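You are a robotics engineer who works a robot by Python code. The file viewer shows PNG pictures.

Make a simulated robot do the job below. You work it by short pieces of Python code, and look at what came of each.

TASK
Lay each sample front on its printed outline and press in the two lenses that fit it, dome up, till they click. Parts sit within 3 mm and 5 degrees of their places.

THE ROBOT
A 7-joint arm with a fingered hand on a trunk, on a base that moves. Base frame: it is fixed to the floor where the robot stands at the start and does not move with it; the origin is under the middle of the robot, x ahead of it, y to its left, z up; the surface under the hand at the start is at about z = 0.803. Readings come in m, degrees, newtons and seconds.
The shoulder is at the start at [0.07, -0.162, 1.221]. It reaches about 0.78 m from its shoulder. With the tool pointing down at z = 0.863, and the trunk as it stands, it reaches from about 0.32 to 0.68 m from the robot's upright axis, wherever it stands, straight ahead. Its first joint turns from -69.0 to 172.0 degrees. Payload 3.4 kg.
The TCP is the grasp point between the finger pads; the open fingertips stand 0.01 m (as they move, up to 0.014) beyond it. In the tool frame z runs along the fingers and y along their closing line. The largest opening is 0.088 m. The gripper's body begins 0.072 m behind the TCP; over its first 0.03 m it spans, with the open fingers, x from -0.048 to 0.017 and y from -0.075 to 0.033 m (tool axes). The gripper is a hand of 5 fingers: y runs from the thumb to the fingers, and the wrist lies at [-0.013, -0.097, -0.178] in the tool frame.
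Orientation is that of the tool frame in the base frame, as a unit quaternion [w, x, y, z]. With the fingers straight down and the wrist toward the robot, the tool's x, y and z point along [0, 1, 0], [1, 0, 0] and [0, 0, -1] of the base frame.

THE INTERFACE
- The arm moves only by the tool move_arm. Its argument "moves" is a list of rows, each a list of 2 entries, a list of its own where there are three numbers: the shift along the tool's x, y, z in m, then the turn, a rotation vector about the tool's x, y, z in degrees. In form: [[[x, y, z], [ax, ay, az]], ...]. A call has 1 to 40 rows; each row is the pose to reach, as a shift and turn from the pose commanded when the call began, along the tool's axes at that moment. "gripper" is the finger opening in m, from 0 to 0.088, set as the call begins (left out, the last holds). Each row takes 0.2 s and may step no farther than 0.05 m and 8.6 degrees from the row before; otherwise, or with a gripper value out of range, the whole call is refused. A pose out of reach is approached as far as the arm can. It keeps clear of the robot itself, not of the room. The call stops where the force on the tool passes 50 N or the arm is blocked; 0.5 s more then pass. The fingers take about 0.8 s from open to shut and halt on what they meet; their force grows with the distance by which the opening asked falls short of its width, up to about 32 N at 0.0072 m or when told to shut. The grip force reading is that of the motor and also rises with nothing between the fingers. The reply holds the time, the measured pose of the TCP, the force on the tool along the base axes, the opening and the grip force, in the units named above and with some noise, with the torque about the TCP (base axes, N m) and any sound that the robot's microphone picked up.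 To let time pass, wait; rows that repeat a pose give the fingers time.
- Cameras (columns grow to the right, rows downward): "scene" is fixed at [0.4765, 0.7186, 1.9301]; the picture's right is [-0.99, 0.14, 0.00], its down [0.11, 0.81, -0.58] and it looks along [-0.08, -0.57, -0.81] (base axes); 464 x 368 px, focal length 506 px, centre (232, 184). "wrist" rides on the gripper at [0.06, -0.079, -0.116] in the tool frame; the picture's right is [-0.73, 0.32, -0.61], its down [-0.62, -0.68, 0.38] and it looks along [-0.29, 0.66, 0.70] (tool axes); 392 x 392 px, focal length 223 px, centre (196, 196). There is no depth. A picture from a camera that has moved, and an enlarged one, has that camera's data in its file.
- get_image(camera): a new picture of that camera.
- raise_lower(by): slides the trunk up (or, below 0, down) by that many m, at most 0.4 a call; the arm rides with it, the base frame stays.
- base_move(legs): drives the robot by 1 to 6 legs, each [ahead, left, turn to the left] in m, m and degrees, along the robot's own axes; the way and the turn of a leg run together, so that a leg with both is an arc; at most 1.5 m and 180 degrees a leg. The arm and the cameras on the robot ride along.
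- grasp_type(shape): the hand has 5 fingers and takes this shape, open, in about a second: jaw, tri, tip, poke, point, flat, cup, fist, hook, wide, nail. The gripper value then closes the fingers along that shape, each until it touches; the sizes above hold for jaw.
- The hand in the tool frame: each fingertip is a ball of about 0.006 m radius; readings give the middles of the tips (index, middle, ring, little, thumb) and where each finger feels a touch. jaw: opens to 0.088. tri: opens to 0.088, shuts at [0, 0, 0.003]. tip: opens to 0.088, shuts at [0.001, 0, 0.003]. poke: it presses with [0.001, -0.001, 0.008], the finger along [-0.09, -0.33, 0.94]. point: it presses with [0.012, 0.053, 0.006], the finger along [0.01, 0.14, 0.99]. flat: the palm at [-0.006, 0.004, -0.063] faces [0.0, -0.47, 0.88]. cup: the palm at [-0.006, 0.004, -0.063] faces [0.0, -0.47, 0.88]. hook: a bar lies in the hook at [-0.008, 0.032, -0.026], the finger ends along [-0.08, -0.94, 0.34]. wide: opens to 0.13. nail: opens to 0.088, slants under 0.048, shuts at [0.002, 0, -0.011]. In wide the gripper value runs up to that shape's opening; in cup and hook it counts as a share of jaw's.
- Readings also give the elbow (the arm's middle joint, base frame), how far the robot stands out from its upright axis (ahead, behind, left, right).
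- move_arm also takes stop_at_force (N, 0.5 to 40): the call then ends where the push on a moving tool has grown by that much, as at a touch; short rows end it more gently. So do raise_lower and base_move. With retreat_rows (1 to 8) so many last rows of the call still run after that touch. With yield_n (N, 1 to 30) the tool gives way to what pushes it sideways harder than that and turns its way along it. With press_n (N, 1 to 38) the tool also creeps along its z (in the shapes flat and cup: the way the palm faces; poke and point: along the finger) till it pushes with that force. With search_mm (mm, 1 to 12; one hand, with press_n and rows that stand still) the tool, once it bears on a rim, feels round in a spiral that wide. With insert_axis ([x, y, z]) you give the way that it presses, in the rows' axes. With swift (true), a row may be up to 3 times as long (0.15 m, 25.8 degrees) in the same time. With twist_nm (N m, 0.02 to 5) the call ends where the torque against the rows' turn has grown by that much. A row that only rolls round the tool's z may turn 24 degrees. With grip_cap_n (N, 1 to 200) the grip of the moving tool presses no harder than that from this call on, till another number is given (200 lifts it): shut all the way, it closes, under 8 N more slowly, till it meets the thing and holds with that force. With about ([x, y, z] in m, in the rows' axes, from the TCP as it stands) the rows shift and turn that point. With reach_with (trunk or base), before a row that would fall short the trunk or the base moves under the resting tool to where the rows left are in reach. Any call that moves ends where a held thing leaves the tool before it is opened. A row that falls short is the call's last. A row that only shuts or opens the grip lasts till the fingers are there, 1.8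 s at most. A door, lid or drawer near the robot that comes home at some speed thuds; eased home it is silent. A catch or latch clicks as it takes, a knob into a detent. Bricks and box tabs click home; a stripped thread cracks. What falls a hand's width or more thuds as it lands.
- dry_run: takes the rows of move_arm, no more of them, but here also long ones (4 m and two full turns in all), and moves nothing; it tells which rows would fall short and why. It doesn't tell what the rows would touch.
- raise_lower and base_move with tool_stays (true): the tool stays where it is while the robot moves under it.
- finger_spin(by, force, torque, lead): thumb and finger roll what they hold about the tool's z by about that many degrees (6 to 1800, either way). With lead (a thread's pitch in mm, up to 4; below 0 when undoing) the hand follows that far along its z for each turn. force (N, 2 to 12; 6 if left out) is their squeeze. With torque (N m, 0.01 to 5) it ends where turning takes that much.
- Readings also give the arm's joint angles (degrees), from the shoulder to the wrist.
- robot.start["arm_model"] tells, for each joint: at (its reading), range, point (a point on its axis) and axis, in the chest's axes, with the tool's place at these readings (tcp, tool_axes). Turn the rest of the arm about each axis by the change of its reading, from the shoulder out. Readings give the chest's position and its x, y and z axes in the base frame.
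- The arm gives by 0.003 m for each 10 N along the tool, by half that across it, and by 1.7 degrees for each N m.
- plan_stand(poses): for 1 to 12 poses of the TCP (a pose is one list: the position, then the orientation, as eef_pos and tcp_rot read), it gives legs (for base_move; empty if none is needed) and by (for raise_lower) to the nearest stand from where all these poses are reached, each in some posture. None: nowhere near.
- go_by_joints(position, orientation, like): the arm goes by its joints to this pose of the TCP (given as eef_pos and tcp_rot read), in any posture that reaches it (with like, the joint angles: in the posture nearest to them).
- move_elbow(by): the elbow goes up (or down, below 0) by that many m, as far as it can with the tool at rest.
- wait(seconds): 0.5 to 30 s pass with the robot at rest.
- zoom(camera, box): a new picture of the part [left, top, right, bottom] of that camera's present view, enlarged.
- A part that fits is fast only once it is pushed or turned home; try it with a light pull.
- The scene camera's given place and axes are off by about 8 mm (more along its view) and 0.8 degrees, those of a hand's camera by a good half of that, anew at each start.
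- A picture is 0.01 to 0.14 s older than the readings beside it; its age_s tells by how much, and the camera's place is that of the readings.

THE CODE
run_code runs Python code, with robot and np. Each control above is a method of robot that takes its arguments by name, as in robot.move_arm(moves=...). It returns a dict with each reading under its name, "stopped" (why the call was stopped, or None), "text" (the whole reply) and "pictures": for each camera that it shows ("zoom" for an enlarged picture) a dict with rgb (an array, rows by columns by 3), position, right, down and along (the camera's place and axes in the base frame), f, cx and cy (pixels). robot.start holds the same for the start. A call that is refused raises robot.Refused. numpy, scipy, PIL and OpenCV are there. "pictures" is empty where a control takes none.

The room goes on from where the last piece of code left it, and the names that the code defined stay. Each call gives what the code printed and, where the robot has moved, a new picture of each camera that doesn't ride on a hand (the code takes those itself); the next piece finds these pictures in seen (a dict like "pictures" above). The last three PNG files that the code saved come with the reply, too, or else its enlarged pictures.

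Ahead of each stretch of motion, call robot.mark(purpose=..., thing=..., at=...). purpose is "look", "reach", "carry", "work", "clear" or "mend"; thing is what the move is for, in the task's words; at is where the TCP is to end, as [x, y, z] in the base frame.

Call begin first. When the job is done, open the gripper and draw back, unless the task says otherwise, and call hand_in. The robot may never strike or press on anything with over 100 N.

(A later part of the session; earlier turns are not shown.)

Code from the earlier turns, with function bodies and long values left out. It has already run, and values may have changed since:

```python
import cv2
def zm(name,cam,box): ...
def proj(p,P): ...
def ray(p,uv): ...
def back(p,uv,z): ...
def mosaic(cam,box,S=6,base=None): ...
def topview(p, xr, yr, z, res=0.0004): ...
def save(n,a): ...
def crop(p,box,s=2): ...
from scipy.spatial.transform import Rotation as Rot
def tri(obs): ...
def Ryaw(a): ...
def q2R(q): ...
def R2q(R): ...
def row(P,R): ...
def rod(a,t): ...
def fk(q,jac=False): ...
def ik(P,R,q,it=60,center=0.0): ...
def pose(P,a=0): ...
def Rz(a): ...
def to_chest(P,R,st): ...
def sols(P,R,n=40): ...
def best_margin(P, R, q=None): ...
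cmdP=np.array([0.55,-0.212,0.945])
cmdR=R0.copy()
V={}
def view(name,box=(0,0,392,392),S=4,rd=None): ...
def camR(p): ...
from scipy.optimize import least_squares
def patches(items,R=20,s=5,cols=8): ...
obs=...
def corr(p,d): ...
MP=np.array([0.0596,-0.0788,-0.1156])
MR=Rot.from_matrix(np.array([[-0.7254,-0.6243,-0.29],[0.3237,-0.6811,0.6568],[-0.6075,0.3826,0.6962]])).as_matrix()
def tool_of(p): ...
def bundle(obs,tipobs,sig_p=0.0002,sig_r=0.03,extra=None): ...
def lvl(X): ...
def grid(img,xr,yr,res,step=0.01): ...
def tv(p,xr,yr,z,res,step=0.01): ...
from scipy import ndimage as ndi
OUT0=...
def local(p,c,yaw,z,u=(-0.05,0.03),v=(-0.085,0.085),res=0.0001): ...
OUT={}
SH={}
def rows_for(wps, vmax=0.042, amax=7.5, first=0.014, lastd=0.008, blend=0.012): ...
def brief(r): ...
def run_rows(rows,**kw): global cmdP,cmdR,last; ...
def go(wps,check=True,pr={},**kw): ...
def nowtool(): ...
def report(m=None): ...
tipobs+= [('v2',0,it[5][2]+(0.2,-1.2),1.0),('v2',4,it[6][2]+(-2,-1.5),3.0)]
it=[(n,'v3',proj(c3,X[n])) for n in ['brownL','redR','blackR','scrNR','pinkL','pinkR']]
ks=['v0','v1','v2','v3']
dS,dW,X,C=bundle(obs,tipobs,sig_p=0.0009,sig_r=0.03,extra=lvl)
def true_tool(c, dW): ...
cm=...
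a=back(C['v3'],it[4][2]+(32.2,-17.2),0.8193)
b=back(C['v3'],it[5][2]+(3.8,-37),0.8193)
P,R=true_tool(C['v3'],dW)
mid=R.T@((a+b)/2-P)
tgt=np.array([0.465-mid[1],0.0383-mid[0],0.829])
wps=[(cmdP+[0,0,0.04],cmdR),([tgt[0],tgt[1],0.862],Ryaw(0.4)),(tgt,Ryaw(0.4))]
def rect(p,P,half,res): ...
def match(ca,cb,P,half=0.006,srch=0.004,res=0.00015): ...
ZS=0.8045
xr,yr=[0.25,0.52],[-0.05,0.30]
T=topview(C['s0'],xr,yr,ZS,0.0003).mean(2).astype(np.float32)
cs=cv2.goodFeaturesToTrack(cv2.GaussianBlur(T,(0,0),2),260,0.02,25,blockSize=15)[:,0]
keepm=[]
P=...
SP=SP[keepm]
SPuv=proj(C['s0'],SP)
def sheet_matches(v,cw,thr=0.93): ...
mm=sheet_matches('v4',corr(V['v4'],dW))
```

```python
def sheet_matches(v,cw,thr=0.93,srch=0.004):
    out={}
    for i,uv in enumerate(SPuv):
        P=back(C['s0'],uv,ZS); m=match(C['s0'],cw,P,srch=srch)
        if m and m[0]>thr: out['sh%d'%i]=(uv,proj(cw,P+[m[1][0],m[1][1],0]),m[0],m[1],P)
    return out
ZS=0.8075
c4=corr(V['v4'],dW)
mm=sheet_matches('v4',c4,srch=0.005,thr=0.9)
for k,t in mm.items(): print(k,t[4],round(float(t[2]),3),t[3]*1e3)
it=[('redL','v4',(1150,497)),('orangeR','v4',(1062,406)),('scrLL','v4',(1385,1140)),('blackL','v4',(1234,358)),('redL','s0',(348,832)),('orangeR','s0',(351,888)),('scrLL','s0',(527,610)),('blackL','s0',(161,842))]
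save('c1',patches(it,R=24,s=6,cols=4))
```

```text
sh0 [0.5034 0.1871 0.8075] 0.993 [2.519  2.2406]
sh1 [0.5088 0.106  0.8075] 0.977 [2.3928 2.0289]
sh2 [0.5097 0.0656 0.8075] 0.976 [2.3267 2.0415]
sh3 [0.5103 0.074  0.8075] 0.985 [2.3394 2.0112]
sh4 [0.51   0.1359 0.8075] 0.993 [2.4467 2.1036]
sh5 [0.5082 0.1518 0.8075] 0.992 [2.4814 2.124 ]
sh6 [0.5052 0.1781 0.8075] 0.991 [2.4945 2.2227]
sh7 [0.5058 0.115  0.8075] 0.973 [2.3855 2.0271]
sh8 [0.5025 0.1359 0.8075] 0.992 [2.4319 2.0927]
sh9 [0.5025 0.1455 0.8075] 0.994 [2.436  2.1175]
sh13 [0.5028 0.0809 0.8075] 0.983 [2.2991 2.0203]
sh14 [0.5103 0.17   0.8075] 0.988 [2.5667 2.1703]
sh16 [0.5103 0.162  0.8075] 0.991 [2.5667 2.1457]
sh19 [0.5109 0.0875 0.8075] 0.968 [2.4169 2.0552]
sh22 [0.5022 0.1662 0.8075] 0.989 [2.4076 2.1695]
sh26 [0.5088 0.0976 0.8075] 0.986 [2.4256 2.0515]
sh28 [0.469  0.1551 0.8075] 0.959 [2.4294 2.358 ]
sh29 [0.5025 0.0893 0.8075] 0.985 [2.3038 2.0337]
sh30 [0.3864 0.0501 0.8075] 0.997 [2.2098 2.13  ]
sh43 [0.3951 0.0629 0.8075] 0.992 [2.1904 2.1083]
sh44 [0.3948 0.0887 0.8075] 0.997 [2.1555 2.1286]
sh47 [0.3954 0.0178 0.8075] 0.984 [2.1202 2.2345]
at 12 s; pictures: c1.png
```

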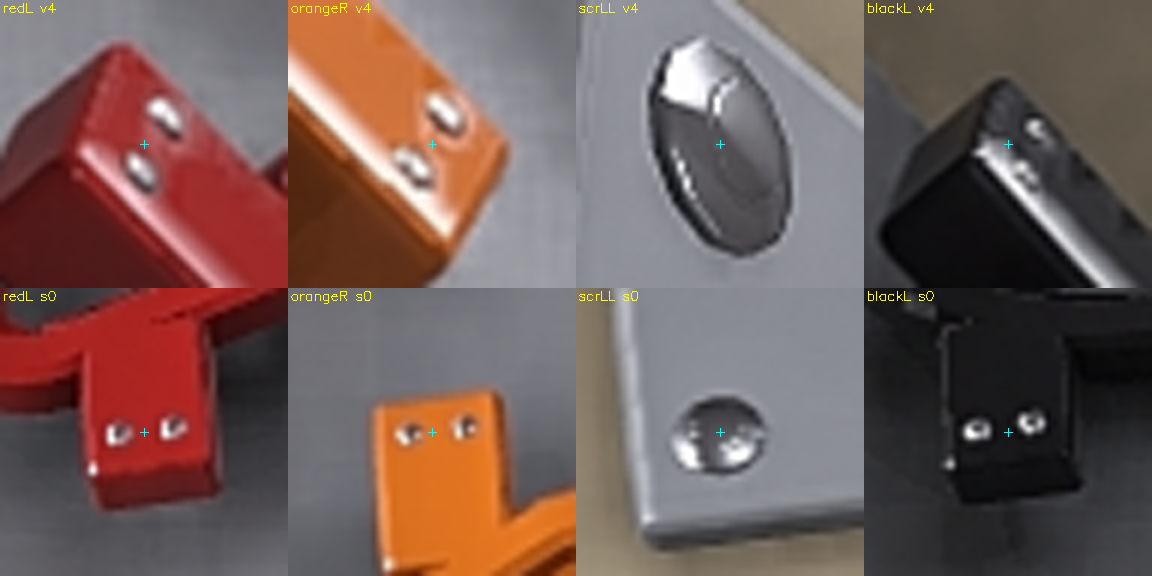

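```python
d=[(1.5,0.2),(-0.5,-0.7),(0,0.3),(4.0,1.3),(0.3,-0.3),(0.7,0),(0,0.5),(-0.7,-1.0)]
for (n,v,uv),dd in zip(it,d): obs.setdefault(n,{})[v]=(uv[0]+dd[0],uv[1]+dd[1])
for k,t in mm.items():
    if k in ('sh0','sh2','sh4','sh7','sh16','sh28','sh29','sh30','sh43','sh44','sh47'): obs.setdefault(k,{}).update({'s0':tuple(t[0]),'v4':tuple(t[1])})
def lvl(X):
    g=[[n for n in X if n[-1] in 'LR' and not n.startswith('scr')],[n for n in X if n.startswith('scr')],[n for n in X if n.startswith('sh')]]
    r=[]
    for gi,s in zip(g,(0.0002,0.0003,0.00005)):
        z=np.array([X[n][2] for n in gi]); r+=list((z-z.mean())/s)
    return r
dS,dW,X,C=bundle(obs,tipobs,sig_p=0.0007,sig_r=0.03,extra=lvl)
```

```text
cost 34.86406243712769 dof 90
scene [-4.4549 -5.1732 11.8217] [-0.0736  0.6786  0.2937] 
wrist [-1.9998  1.7572  4.1652] [-0.533   0.0813  0.1562] sd [0.3513 0.4419 0.9259] [0.1206 0.104  0.1114]
v0 [ 0.2895  0.108  -0.7147] [ 0.0133 -0.0055 -0.0182]
v1 [-0.4837 -0.4305  0.0946] [ 0.0009 -0.0041  0.0103]
v2 [ 0.1774 -0.6129  1.0074] [-0.0063  0.0057  0.0363]
v3 [-0.2953 -0.1823 -0.3886] [ 0.0018  0.0001 -0.0164]
v4 [ 0.2265  1.1024 -0.0597] [-0.0122  0.0061 -0.0093]
pinkL [ 0.5872 -0.1312  0.8191] [0.7 0.6 0.9] {'v0': (-0.1, 0.4), 'v1': (0.0, -0.1), 's0': (0.0, -0.2), 'v2': (-0.0, -0.2)}
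pinkR [ 0.5877 -0.2744  0.8192] [0.8 0.7 0.9] {'v0': (0.0, 0.2), 'v1': (-0.1, -0.1), 's0': (-0.1, 0.1)}
brownL [ 0.6653 -0.131   0.8191] [0.8 0.6 0.9] {'v0': (-0.4, -0.0), 'v1': (0.2, 0.1), 's0': (0.0, -0.3), 'v2': (0.1, 0.0), 'v3': (0.1, -0.1)}
brownR [ 0.6658 -0.2741  0.8192] [0.9 0.7 0.9] {'v0': (0.1, -0.0), 'v1': (-0.1, 0.2), 's0': (-0.1, 0.1)}
redR [ 0.5871 -0.1042  0.8191] [0.7 0.6 0.9] {'v0': (0.1, 0.4), 'v1': (0.4, -0.1), 's0': (0.0, -0.2), 'v2': (0.4, -0.3), 'v3': (-0.4, 0.0)}
blackR [ 0.665  -0.097   0.8191] [0.8 0.6 0.9] {'v0': (-0.5, -0.8), 'v1': (-0.3, -0.2), 's0': (0.3, -0.0), 'v2': (0.5, -0.0), 'v3': (0.1, 0.3)}
scrFR [ 0.6891 -0.2804  0.8048] [1.  0.7 1. ] {'v0': (0.2, 0.2), 'v1': (-0.0, -0.1), 's0': (0.1, 0.3)}
scrNR [ 0.543  -0.281   0.8047] [0.8 0.7 0.9] {'v0': (0.5, -0.2), 's0': (0.1, -0.4), 'v2': (-1.0, 0.4), 'v3': (0.3, -0.2)}
scrL [ 0.5042 -0.3633  0.8047] [0.9 0.8 1. ] {'v0': (0.2, -0.1), 'v1': (-0.2, 0.2), 's0': (-0.1, 0.1)}
redL [0.5867 0.0391 0.8192] [0.9 0.7 0.9] {'v4': (0.1, 0.1), 's0': (-0.0, 0.2)}
orangeR [0.5868 0.0662 0.8192] [0.9 0.7 0.9] {'v4': (-0.1, 0.0), 's0': (-0.1, -0.1)}
scrLL [ 0.5033 -0.0726  0.8046] [0.7 0.7 1. ] {'v4': (0.4, 0.0), 's0': (0.1, 0.6)}
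blackL [0.6648 0.0325 0.8192] [1.  0.7 0.9] {'v4': (0.0, 0.2), 's0': (-0.1, 0.3)}
sh0 [0.5059 0.1884 0.8073] [1.  0.9 1. ] {'s0': (-0.2, 0.0), 'v4': (-0.1, 0.1)}
sh2 [0.5114 0.0666 0.8073] [0.8 0.7 1. ] {'s0': (0.1, -0.1), 'v4': (0.0, -0.1)}
sh4 [0.5122 0.1371 0.8073] [0.9 0.8 1. ] {'s0': (-0.1, -0.1), 'v4': (-0.0, -0.0)}
sh7 [0.5078 0.1161 0.8073] [0.9 0.7 1. ] {'s0': (-0.0, -0.2), 'v4': (-0.0, -0.1)}
sh16 [0.5127 0.1631 0.8073] [0.9 0.8 1. ] {'s0': (-0.3, -0.1), 'v4': (-0.1, 0.1)}
sh28 [0.4713 0.1567 0.8073] [0.9 0.8 1. ] {'s0': (-0.1, 0.3), 'v4': (0.0, 0.1)}
sh29 [0.5043 0.0903 0.8073] [0.8 0.7 1. ] {'s0': (0.1, -0.2), 'v4': (0.0, -0.1)}
sh30 [0.3878 0.0518 0.8073] [0.8 0.8 1. ] {'s0': (-0.0, -0.1), 'v4': (-0.0, -0.0)}
sh43 [0.3966 0.0646 0.8073] [0.8 0.8 1. ] {'s0': (0.0, -0.1), 'v4': (-0.0, -0.0)}
sh44 [0.3964 0.0904 0.8073] [0.8 0.8 1. ] {'s0': (0.2, -0.1), 'v4': (0.0, -0.0)}
sh47 [0.3966 0.0195 0.8073] [0.7 0.7 1. ] {'s0': (0.2, 0.1), 'v4': (0.1, -0.0)}
at 12 s; pictures: none, as the robot has not moved
```

```python
ZS=0.8073
def fit_outlines():
    for k in OUT0:
        c,yaw=OUT[k]
        for it_ in range(3):
            im,U,W=local(C['s0'],c,yaw,ZS)
            g=im.mean(2); dark=g<125
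            lab,n=ndi.label(~dark); H=[]
            for s in (1,-1):
                l=lab[np.argmin(abs(U[:,0]+0.009)),np.argmin(abs(W[0]-s*0.035))]; H.append(ndi.binary_fill_holes(lab==l))
            cen=np.array([[U[h].mean(),W[h].mean()] for h in H])
            b=dark&(abs(W)<0.003)&(abs(U)<0.008); ub=U[b].mean()
            d=cen[0]-cen[1]; dy=np.degrees(np.arctan2(-d[0],d[1]))
            c=c+Rz(yaw)[:2,:2]@np.array([ub,cen[:,1].mean()]); yaw+=dy
        OUT[k]=(c,yaw); SH[k].update(H=H,cen=cen,im=im)
        print(k,c,round(yaw,2),'holes',cen.ravel(),'size',[ (float(round(np.ptp(U[h])*1e3,1)),float(round(np.ptp(W[h])*1e3,1))) for h in H])
fit_outlines()
def held_front(c,uvL,uvR,dist,ztool):
    P,R=true_tool(c,dW); dl,dr=ray(c,np.array(uvL,float)),ray(c,np.array(uvR,float))
    def f(t):
        a,b=c['position']+t[0]*dl,c['position']+t[1]*dr
        return [np.linalg.norm(a-b)-dist,(R.T@((a+b)/2-P))[2]-ztool]
    t=least_squares(f,[0.12,0.17]).x; a,b=c['position']+t[0]*dl,c['position']+t[1]*dr
    mid=(a+b)/2; yaw=np.degrees(np.arctan2(-(a-b)[0],(a-b)[1]))
    print('L',a,'R',b,'mid',mid,'yaw %.2f roll %.2f'%(yaw,np.degrees(np.arcsin((a-b)[2]/dist))),'in tool',R.T@(mid-P),'tool-cmd',(P-cmdP)*1e3)
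    return mid,yaw
for zt in (0.0003,0.0013):
    mid,yaw=held_front(C['v4'],(512,610.5),(1351.5,1193.5),0.1432,zt)
mid,yaw=held_front(C['v4'],(512,610.5),(1351.5,1193.5),0.1432,0.0003)
im,U,W=local(C['v4'],mid[:2],yaw,mid[2],u=(-0.04,0.02))
def overlay(im,U,W,k,col=(0,255,255)):
    im=im.copy(); s=SH[k]
    for mk in [s['full']]+s['H']:
        for ct in cv2.findContours(mk.astype(np.uint8),cv2.RETR_EXTERNAL,cv2.CHAIN_APPROX_NONE)[0]:
            ct=ct[::8,0]; u=s['U'][ct[:,1],0]; w_=s['W'][0,ct[:,0]]
            i=np.round((U[0,0]-u)/(U[0,0]-U[1,0])).astype(int); j=np.round((W[0,0]-w_)/(W[0,0]-W[0,1])).astype(int)
            for a,b in zip(i,j): cv2.circle(im,(int(b),int(a)),1,col,-1)
    return im
save('c1',overlay(im,U,W,'oval'))
```

```text
round [0.4655 0.2124] 0.14 holes [-0.0089  0.032  -0.0089 -0.032 ] size [(45.0, 45.4), (45.1, 45.3)]
oval [0.4659 0.0422] 0.18 holes [-0.0089  0.0355 -0.0089 -0.0355] size [(35.0, 52.3), (35.2, 52.4)]
square [0.3834 0.2122] 0.14 holes [-0.009   0.0335 -0.009  -0.0335] size [(42.3, 48.4), (42.3, 48.3)]
hex [0.3838 0.042 ] 0.14 holes [-0.0089  0.0355 -0.0089 -0.0355] size [(46.6, 52.4), (46.6, 52.3)]
avi [0.3014 0.2119] 0.14 holes [-0.0084  0.0383 -0.0084 -0.0383] size [(48.1, 52.5), (48.1, 52.4)]
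cat [0.3017 0.0417] 0.15 holes [-0.0072  0.0359 -0.0072 -0.0359] size [(40.1, 52.3), (40.1, 52.3)]
L [0.459  0.1103 0.8254] R [ 0.4658 -0.0326  0.8317] mid [0.4624 0.0388 0.8285] yaw 2.73 roll -2.53 in tool [0.0004 0.0042 0.0003] tool-cmd [-0.7562 -0.4737 -0.1816]
L [0.4606 0.1106 0.8231] R [ 0.4656 -0.0323  0.832 ] mid [0.4631 0.0391 0.8275] yaw 2.00 roll -3.58 in tool [0.0007 0.0049 0.0013] tool-cmd [-0.7562 -0.4737 -0.1816]
L [0.459  0.1103 0.8254] R [ 0.4658 -0.0326  0.8317] mid [0.4624 0.0388 0.8285] yaw 2.73 roll -2.53 in tool [0.0004 0.0042 0.0003] tool-cmd [-0.7562 -0.4737 -0.1816]
at 12 s; pictures: c1.png
```

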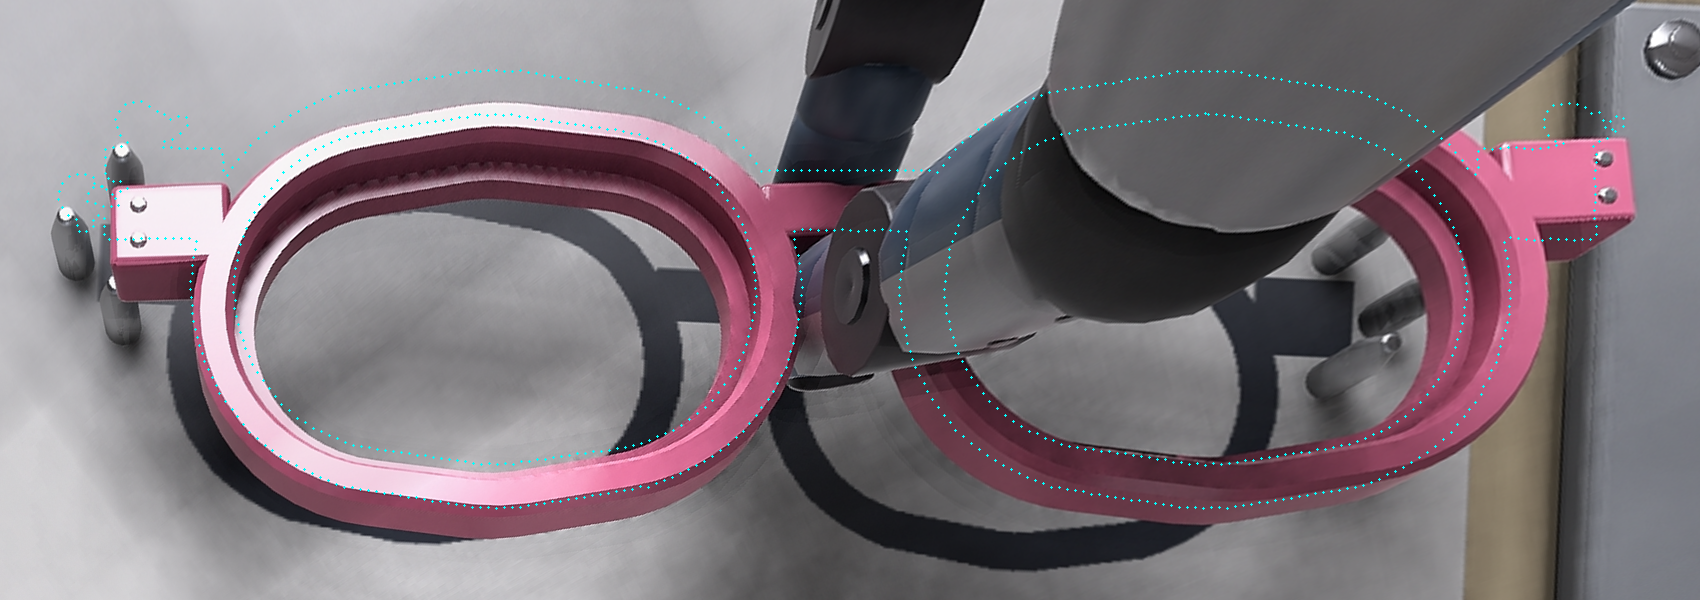

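```python
def sview(name,box,S=6):
    m=mosaic('scene',list(box),S=S); V[name]=m; C[name]=corr(m,dS); return m
m=sview('s1',(165,195,243,257)); save('c1',cv2.resize(m['rgb'],None,fx=3,fy=3,interpolation=cv2.INTER_CUBIC))
print(proj(C['s1'],[0.459,0.1103,0.8254])*3,proj(C['s1'],[0.4658,-0.0326,0.8317])*3)
```

```text
[658.3455 915.221 ] [498.8621  32.5505]
at 12 s; pictures: c1.png
```

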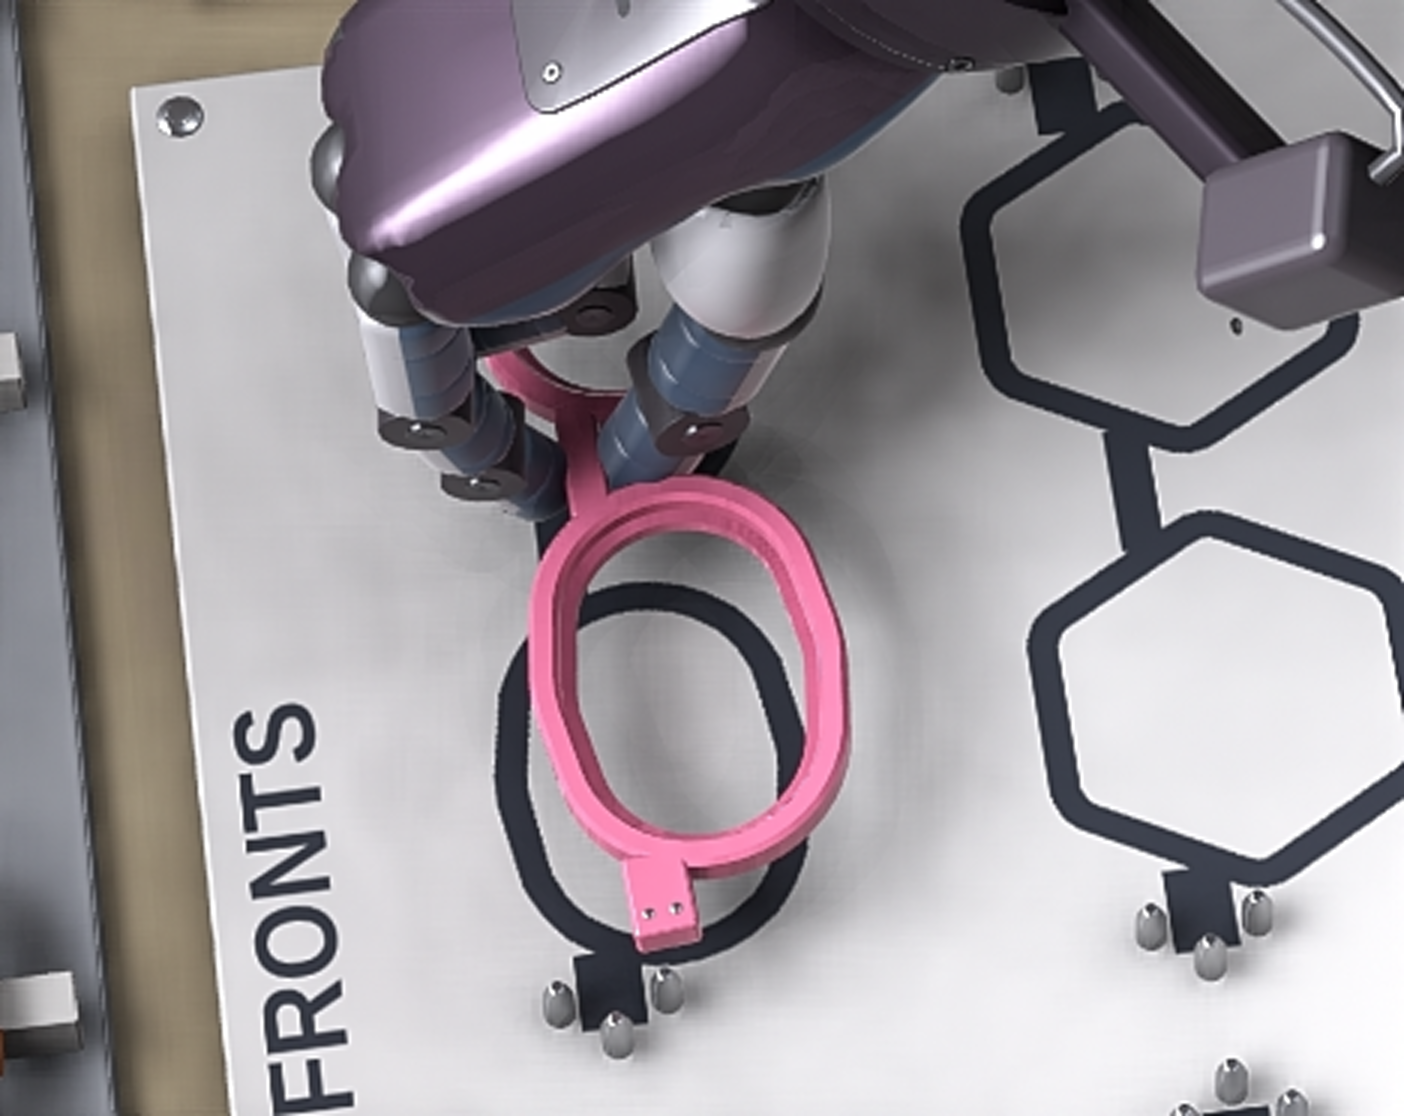

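```python
def held2(cw,cs,uvL,uvLs,uvR,dist):
    a,e=tri([(cw,np.array(uvL,float)),(cs,np.array(uvLs,float))])
    dl=ray(cw,np.array(uvL,float)); dl/=np.linalg.norm(dl); a=cw['position']+dl*((a-cw['position'])@dl)
    dr=ray(cw,np.array(uvR,float)); t=least_squares(lambda t:np.linalg.norm(cw['position']+t[0]*dr-a)-dist,[0.17]).x[0]; b=cw['position']+t*dr
    P,R=true_tool(cw,dW); mid=(a+b)/2; yaw=np.degrees(np.arctan2(-(a-b)[0],(a-b)[1])); roll=np.degrees(np.arcsin((a-b)[2]/dist))
    print('miss',e*1e3,'L',a,'R',b,'mid',mid,'yaw %.2f roll %.2f'%(yaw,roll),'in tool',R.T@(mid-P),'tool-cmd',(P-cmdP)*1e3)
    return mid,yaw,roll
mid,yaw,roll=held2(C['v4'],C['s1'],(512,610.5),(662/3,910.5/3),(1351.5,1193.5),0.1432)
def local3(p,c,R,u=(-0.04,0.02),v=(-0.085,0.085),res=0.0001):
    us=np.arange(u[1],u[0],-res); vs=np.arange(v[1],v[0],-res); U,W=np.meshgrid(us,vs,indexing='ij')
    Pw=c+U[...,None]*R[:,0]+W[...,None]*R[:,1]
    uv=proj(p,Pw).astype(np.float32)-0.5
    return cv2.remap(p['rgb'],uv[...,0],uv[...,1],cv2.INTER_CUBIC),U,W
ims=[]
for pitch in (6,10):
    Rf=Rot.from_euler('ZXY',[yaw,roll,pitch],degrees=True).as_matrix()
    ims.append(overlay(*local3(C['v4'],mid,Rf),'oval'))
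save('c1',np.vstack(ims))
pt=tri([(C['v4'],np.array([457.,564])),(C['s1'],np.array([617,1021])/3)]); print('pin tip',pt)
```

```text
miss [0.0339 0.0339] L [0.4584 0.1101 0.8262] R [ 0.4659 -0.0328  0.8316] mid [0.4621 0.0387 0.8289] yaw 3.00 roll -2.15 in tool [ 0.0003  0.004  -0.0001] tool-cmd [-0.7562 -0.4737 -0.1816]
pin tip (array([0.4663, 0.1199, 0.8151]), array([0.0002, 0.0002]))
at 12 s; pictures: c1.png
```

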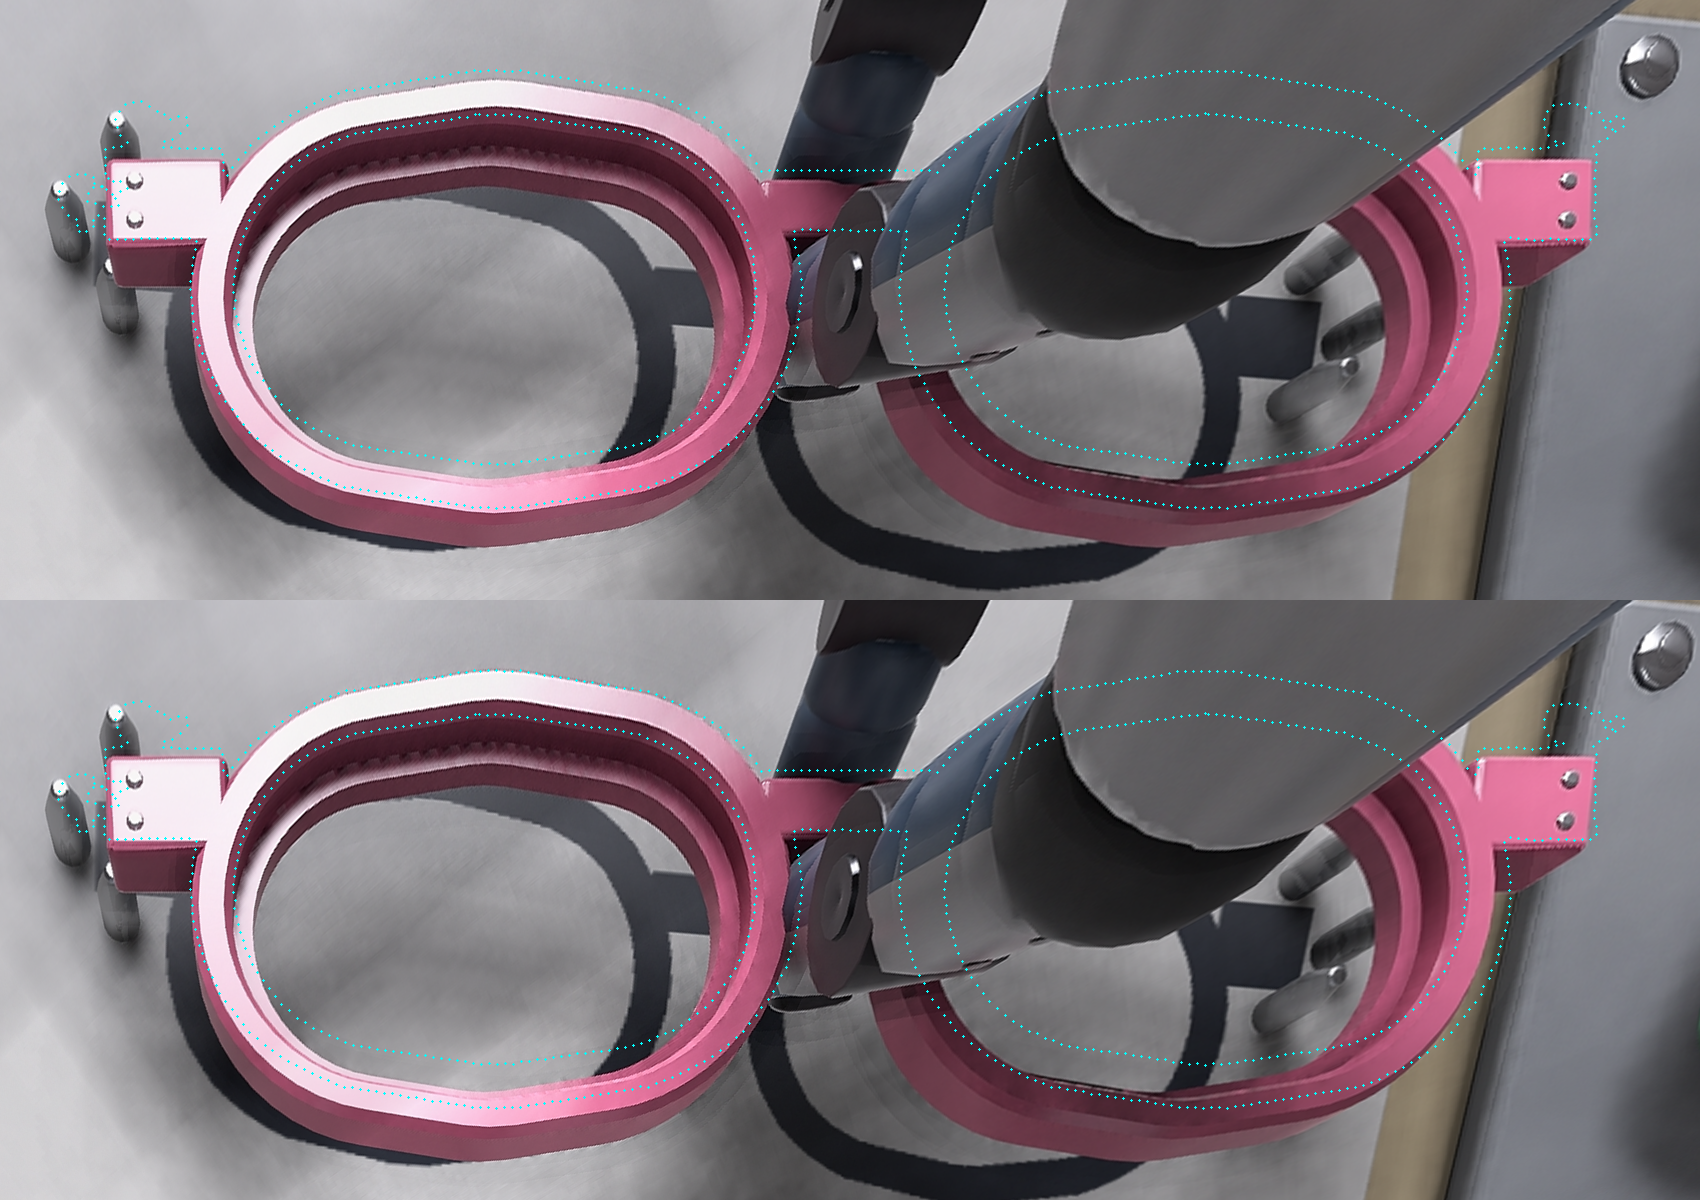

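```python
def place_pose(mid,Rf,c,k,z):
    P,R=true_tool(c,dW); Rt=Rz(OUT[k][1]); D=Rt@Rf.T
    Pn=np.r_[OUT[k][0],z]+D@(P-mid)
    return cmdP+(Pn-P),D@cmdR
Rf=Rot.from_euler('ZXY',[yaw,roll,5.5],degrees=True).as_matrix()
P1,R1=place_pose(mid,Rf,C['v4'],'oval',0.8255); P2,R2=place_pose(mid,Rf,C['v4'],'oval',0.8163)
print(P1,P2)
r1=row(P1,R1); rows=[[list(np.array(r1[0])*0.5),list(np.array(r1[1])*0.5)],r1]+[row(P1+(P2-P1)*s,R1) for s in (0.3,0.65,0.9,1.0)]
rows=[[[float(x) for x in a],[float(x) for x in b]] for a,b in rows]
print(robot.dry_run(moves=rows)['text'][:60])
run_rows(rows); report()
m=view('v5',box=(40,110,310,330),S=5)
m=sview('s1',(165,195,243,257)); save('c1',cv2.resize(m['rgb'],None,fx=3,fy=3,interpolation=cv2.INTER_CUBIC))
```

```text
[0.4627 0.0425 0.8252] [0.4627 0.0425 0.816 ]
every row is in reach
fingertips at the last pose, as now be
clock 13.8 | eef_pos [0.4623, 0.0424, 0.8182] | ft_force [0.2, -0.3, 2.7] | finger_gap 0.0028 | gripper_force 5.0 | joint [68.9, 13.7, -114.0, 100.4, 19.1, -77.3, 113.6] | tips [0.0006, 0.0095, 0.0029] [-0.0002, -0.0046, 0.0018] | stopped None
   >> touch: [[0.0008, 0.0045, 0.0026], -, -, -, [0.0009, -0.0046, 0.0046]]
   >> joints allow a turn about the tool's z of: [90.0, -190.0]
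tool by camera - cmd (mm) [-0.4671 -0.3846  2.3049] deg [0.1796 0.2225 0.1102] | reading-cmd [-0.4034 -0.1453  2.1826] [0.0715 0.1737 0.047 ]
at 14 s; pictures: scene, v5.png, c1.png
```

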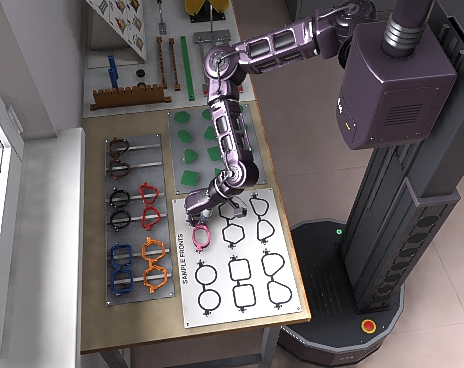

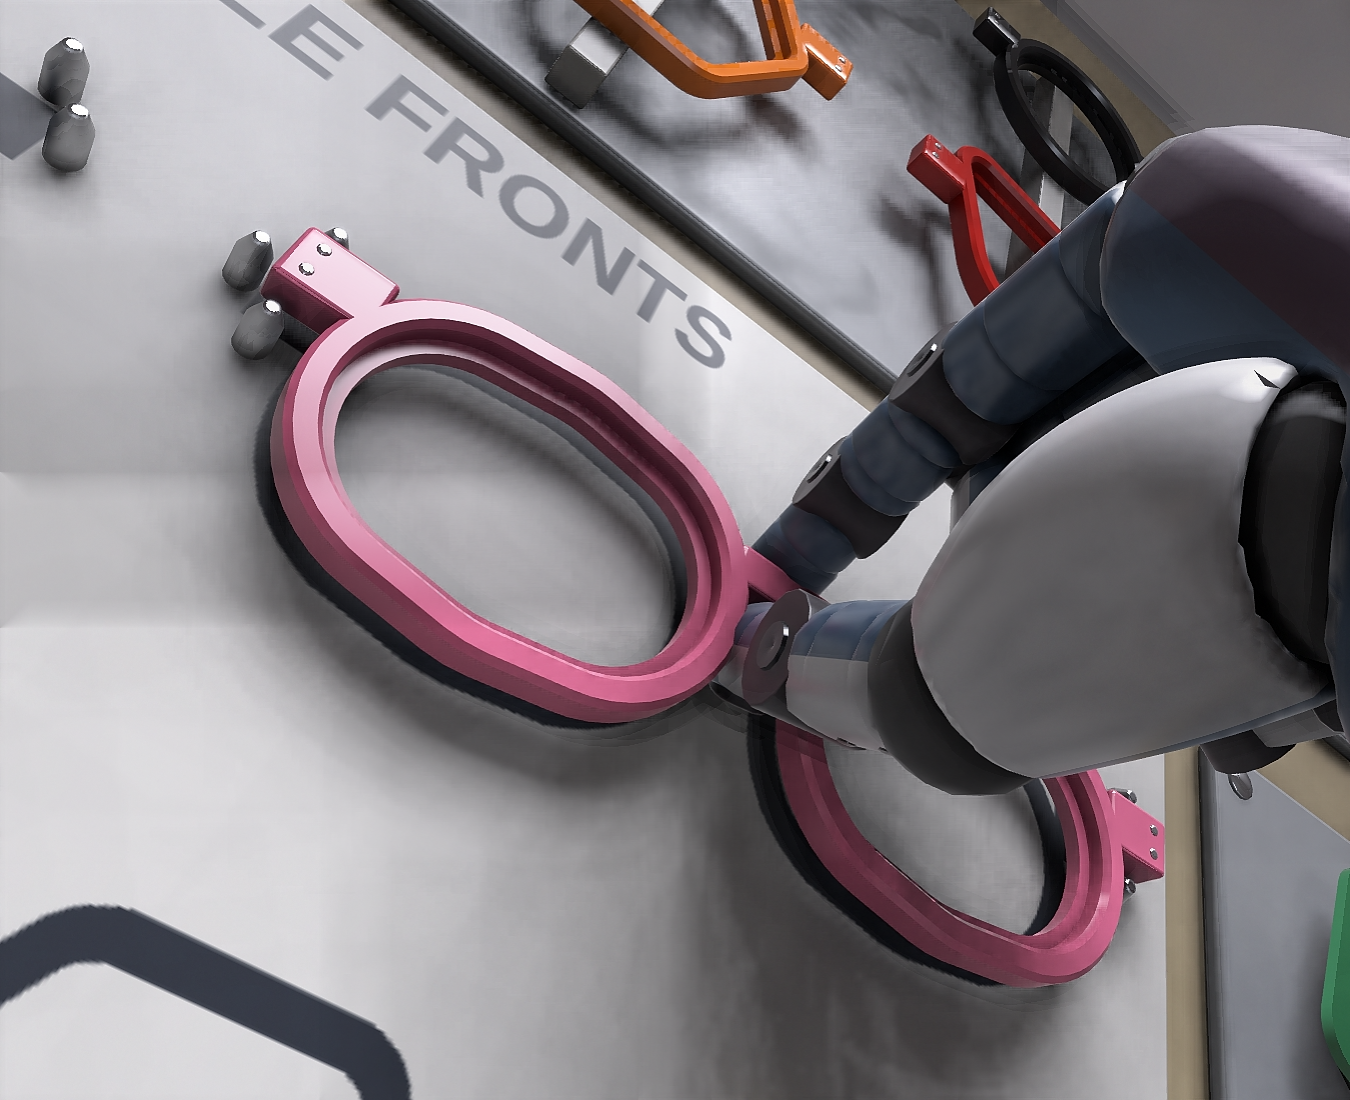

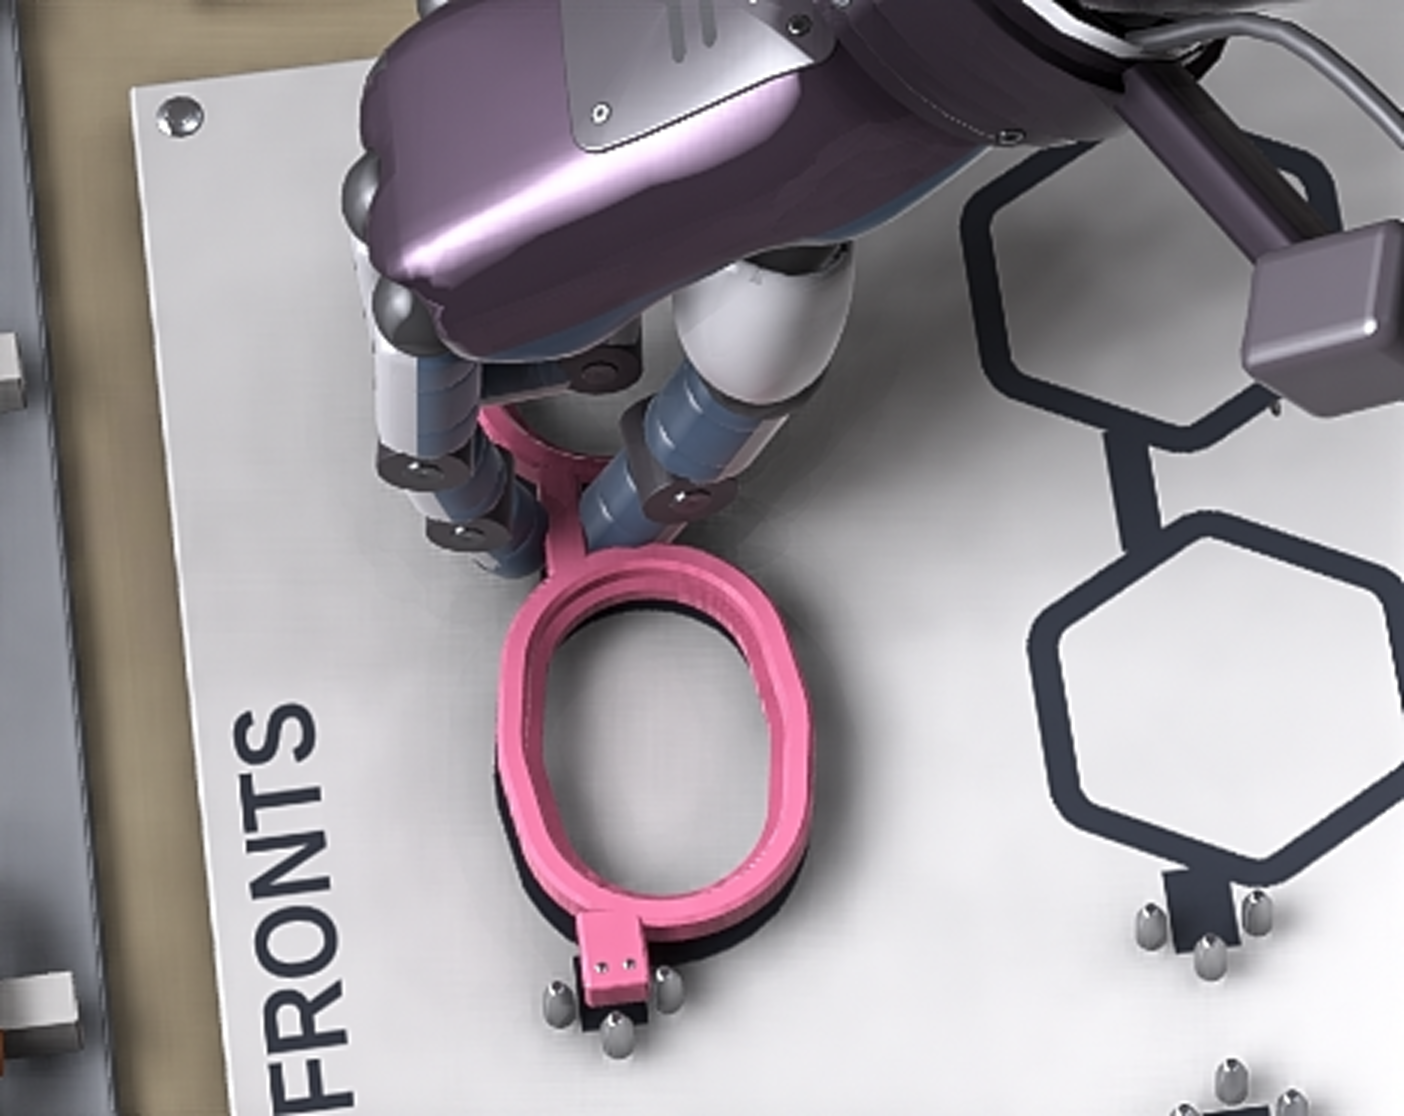

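```python
robot.mark(purpose='clear',thing='pink sample front',at=[0.4627,0.0425,0.86])
r=run_rows([row(cmdP,cmdR)],gripper=0.026); report()
m=view('v6',box=(40,110,310,330),S=4)
```

```text
clock 15.2 | eef_pos [0.4617, 0.0422, 0.819] | ft_force [2.5, 0.5, 4.4] | finger_gap 0.0328 | gripper_force 0.2 | joint [69.0, 13.7, -113.9, 100.4, 19.3, -77.2, 113.5] | tips [-0.0003, 0.0186, 0.0023] [0.0002, -0.0239, 0.0008] | stopped None
   >> mean force: [1.3, -0.12, 3.61]
   >> touch: [-, -, -, -, [0.0023, -0.0252, 0.0065]]
   >> joints allow a turn about the tool's z of: [90.0, -190.0]
tool by camera - cmd (mm) [ 0.377  -1.7145  3.0199] deg [0.2831 0.2757 0.1567] | reading-cmd [-1.0034 -0.3453  2.9826] [0.2289 0.3291 0.2198]
at 15 s; pictures: scene, v6.png
```

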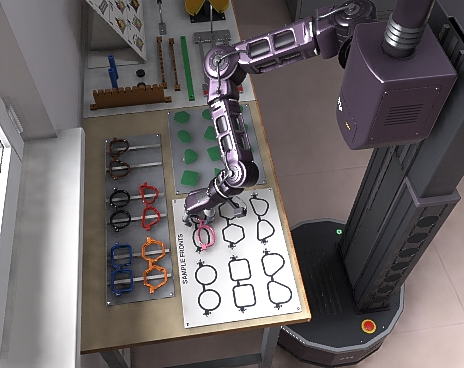

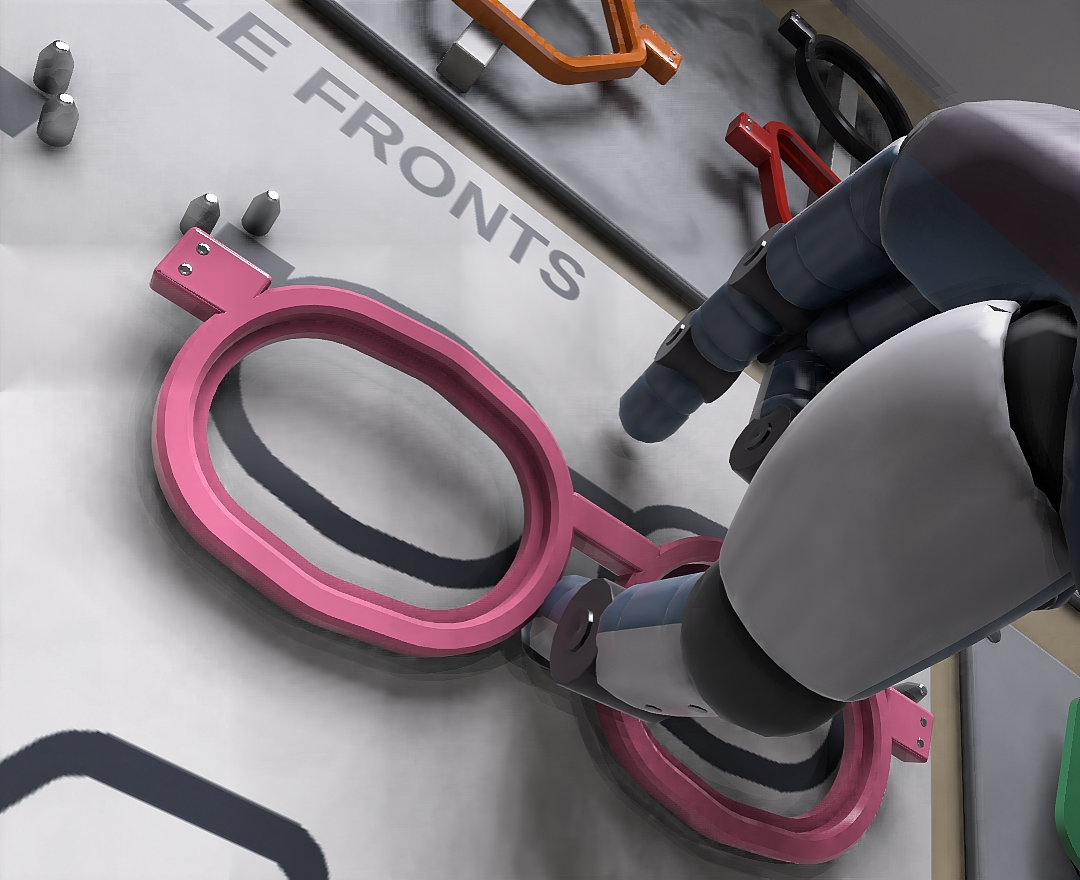

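```python
m=sview('s1',(165,195,243,257)); save('c1',cv2.resize(m['rgb'],None,fx=3,fy=3,interpolation=cv2.INTER_CUBIC))
m=view('v6',box=(60,150,290,330),S=6)
```

```text
at 15 s; pictures: c1.png, v6.png
```

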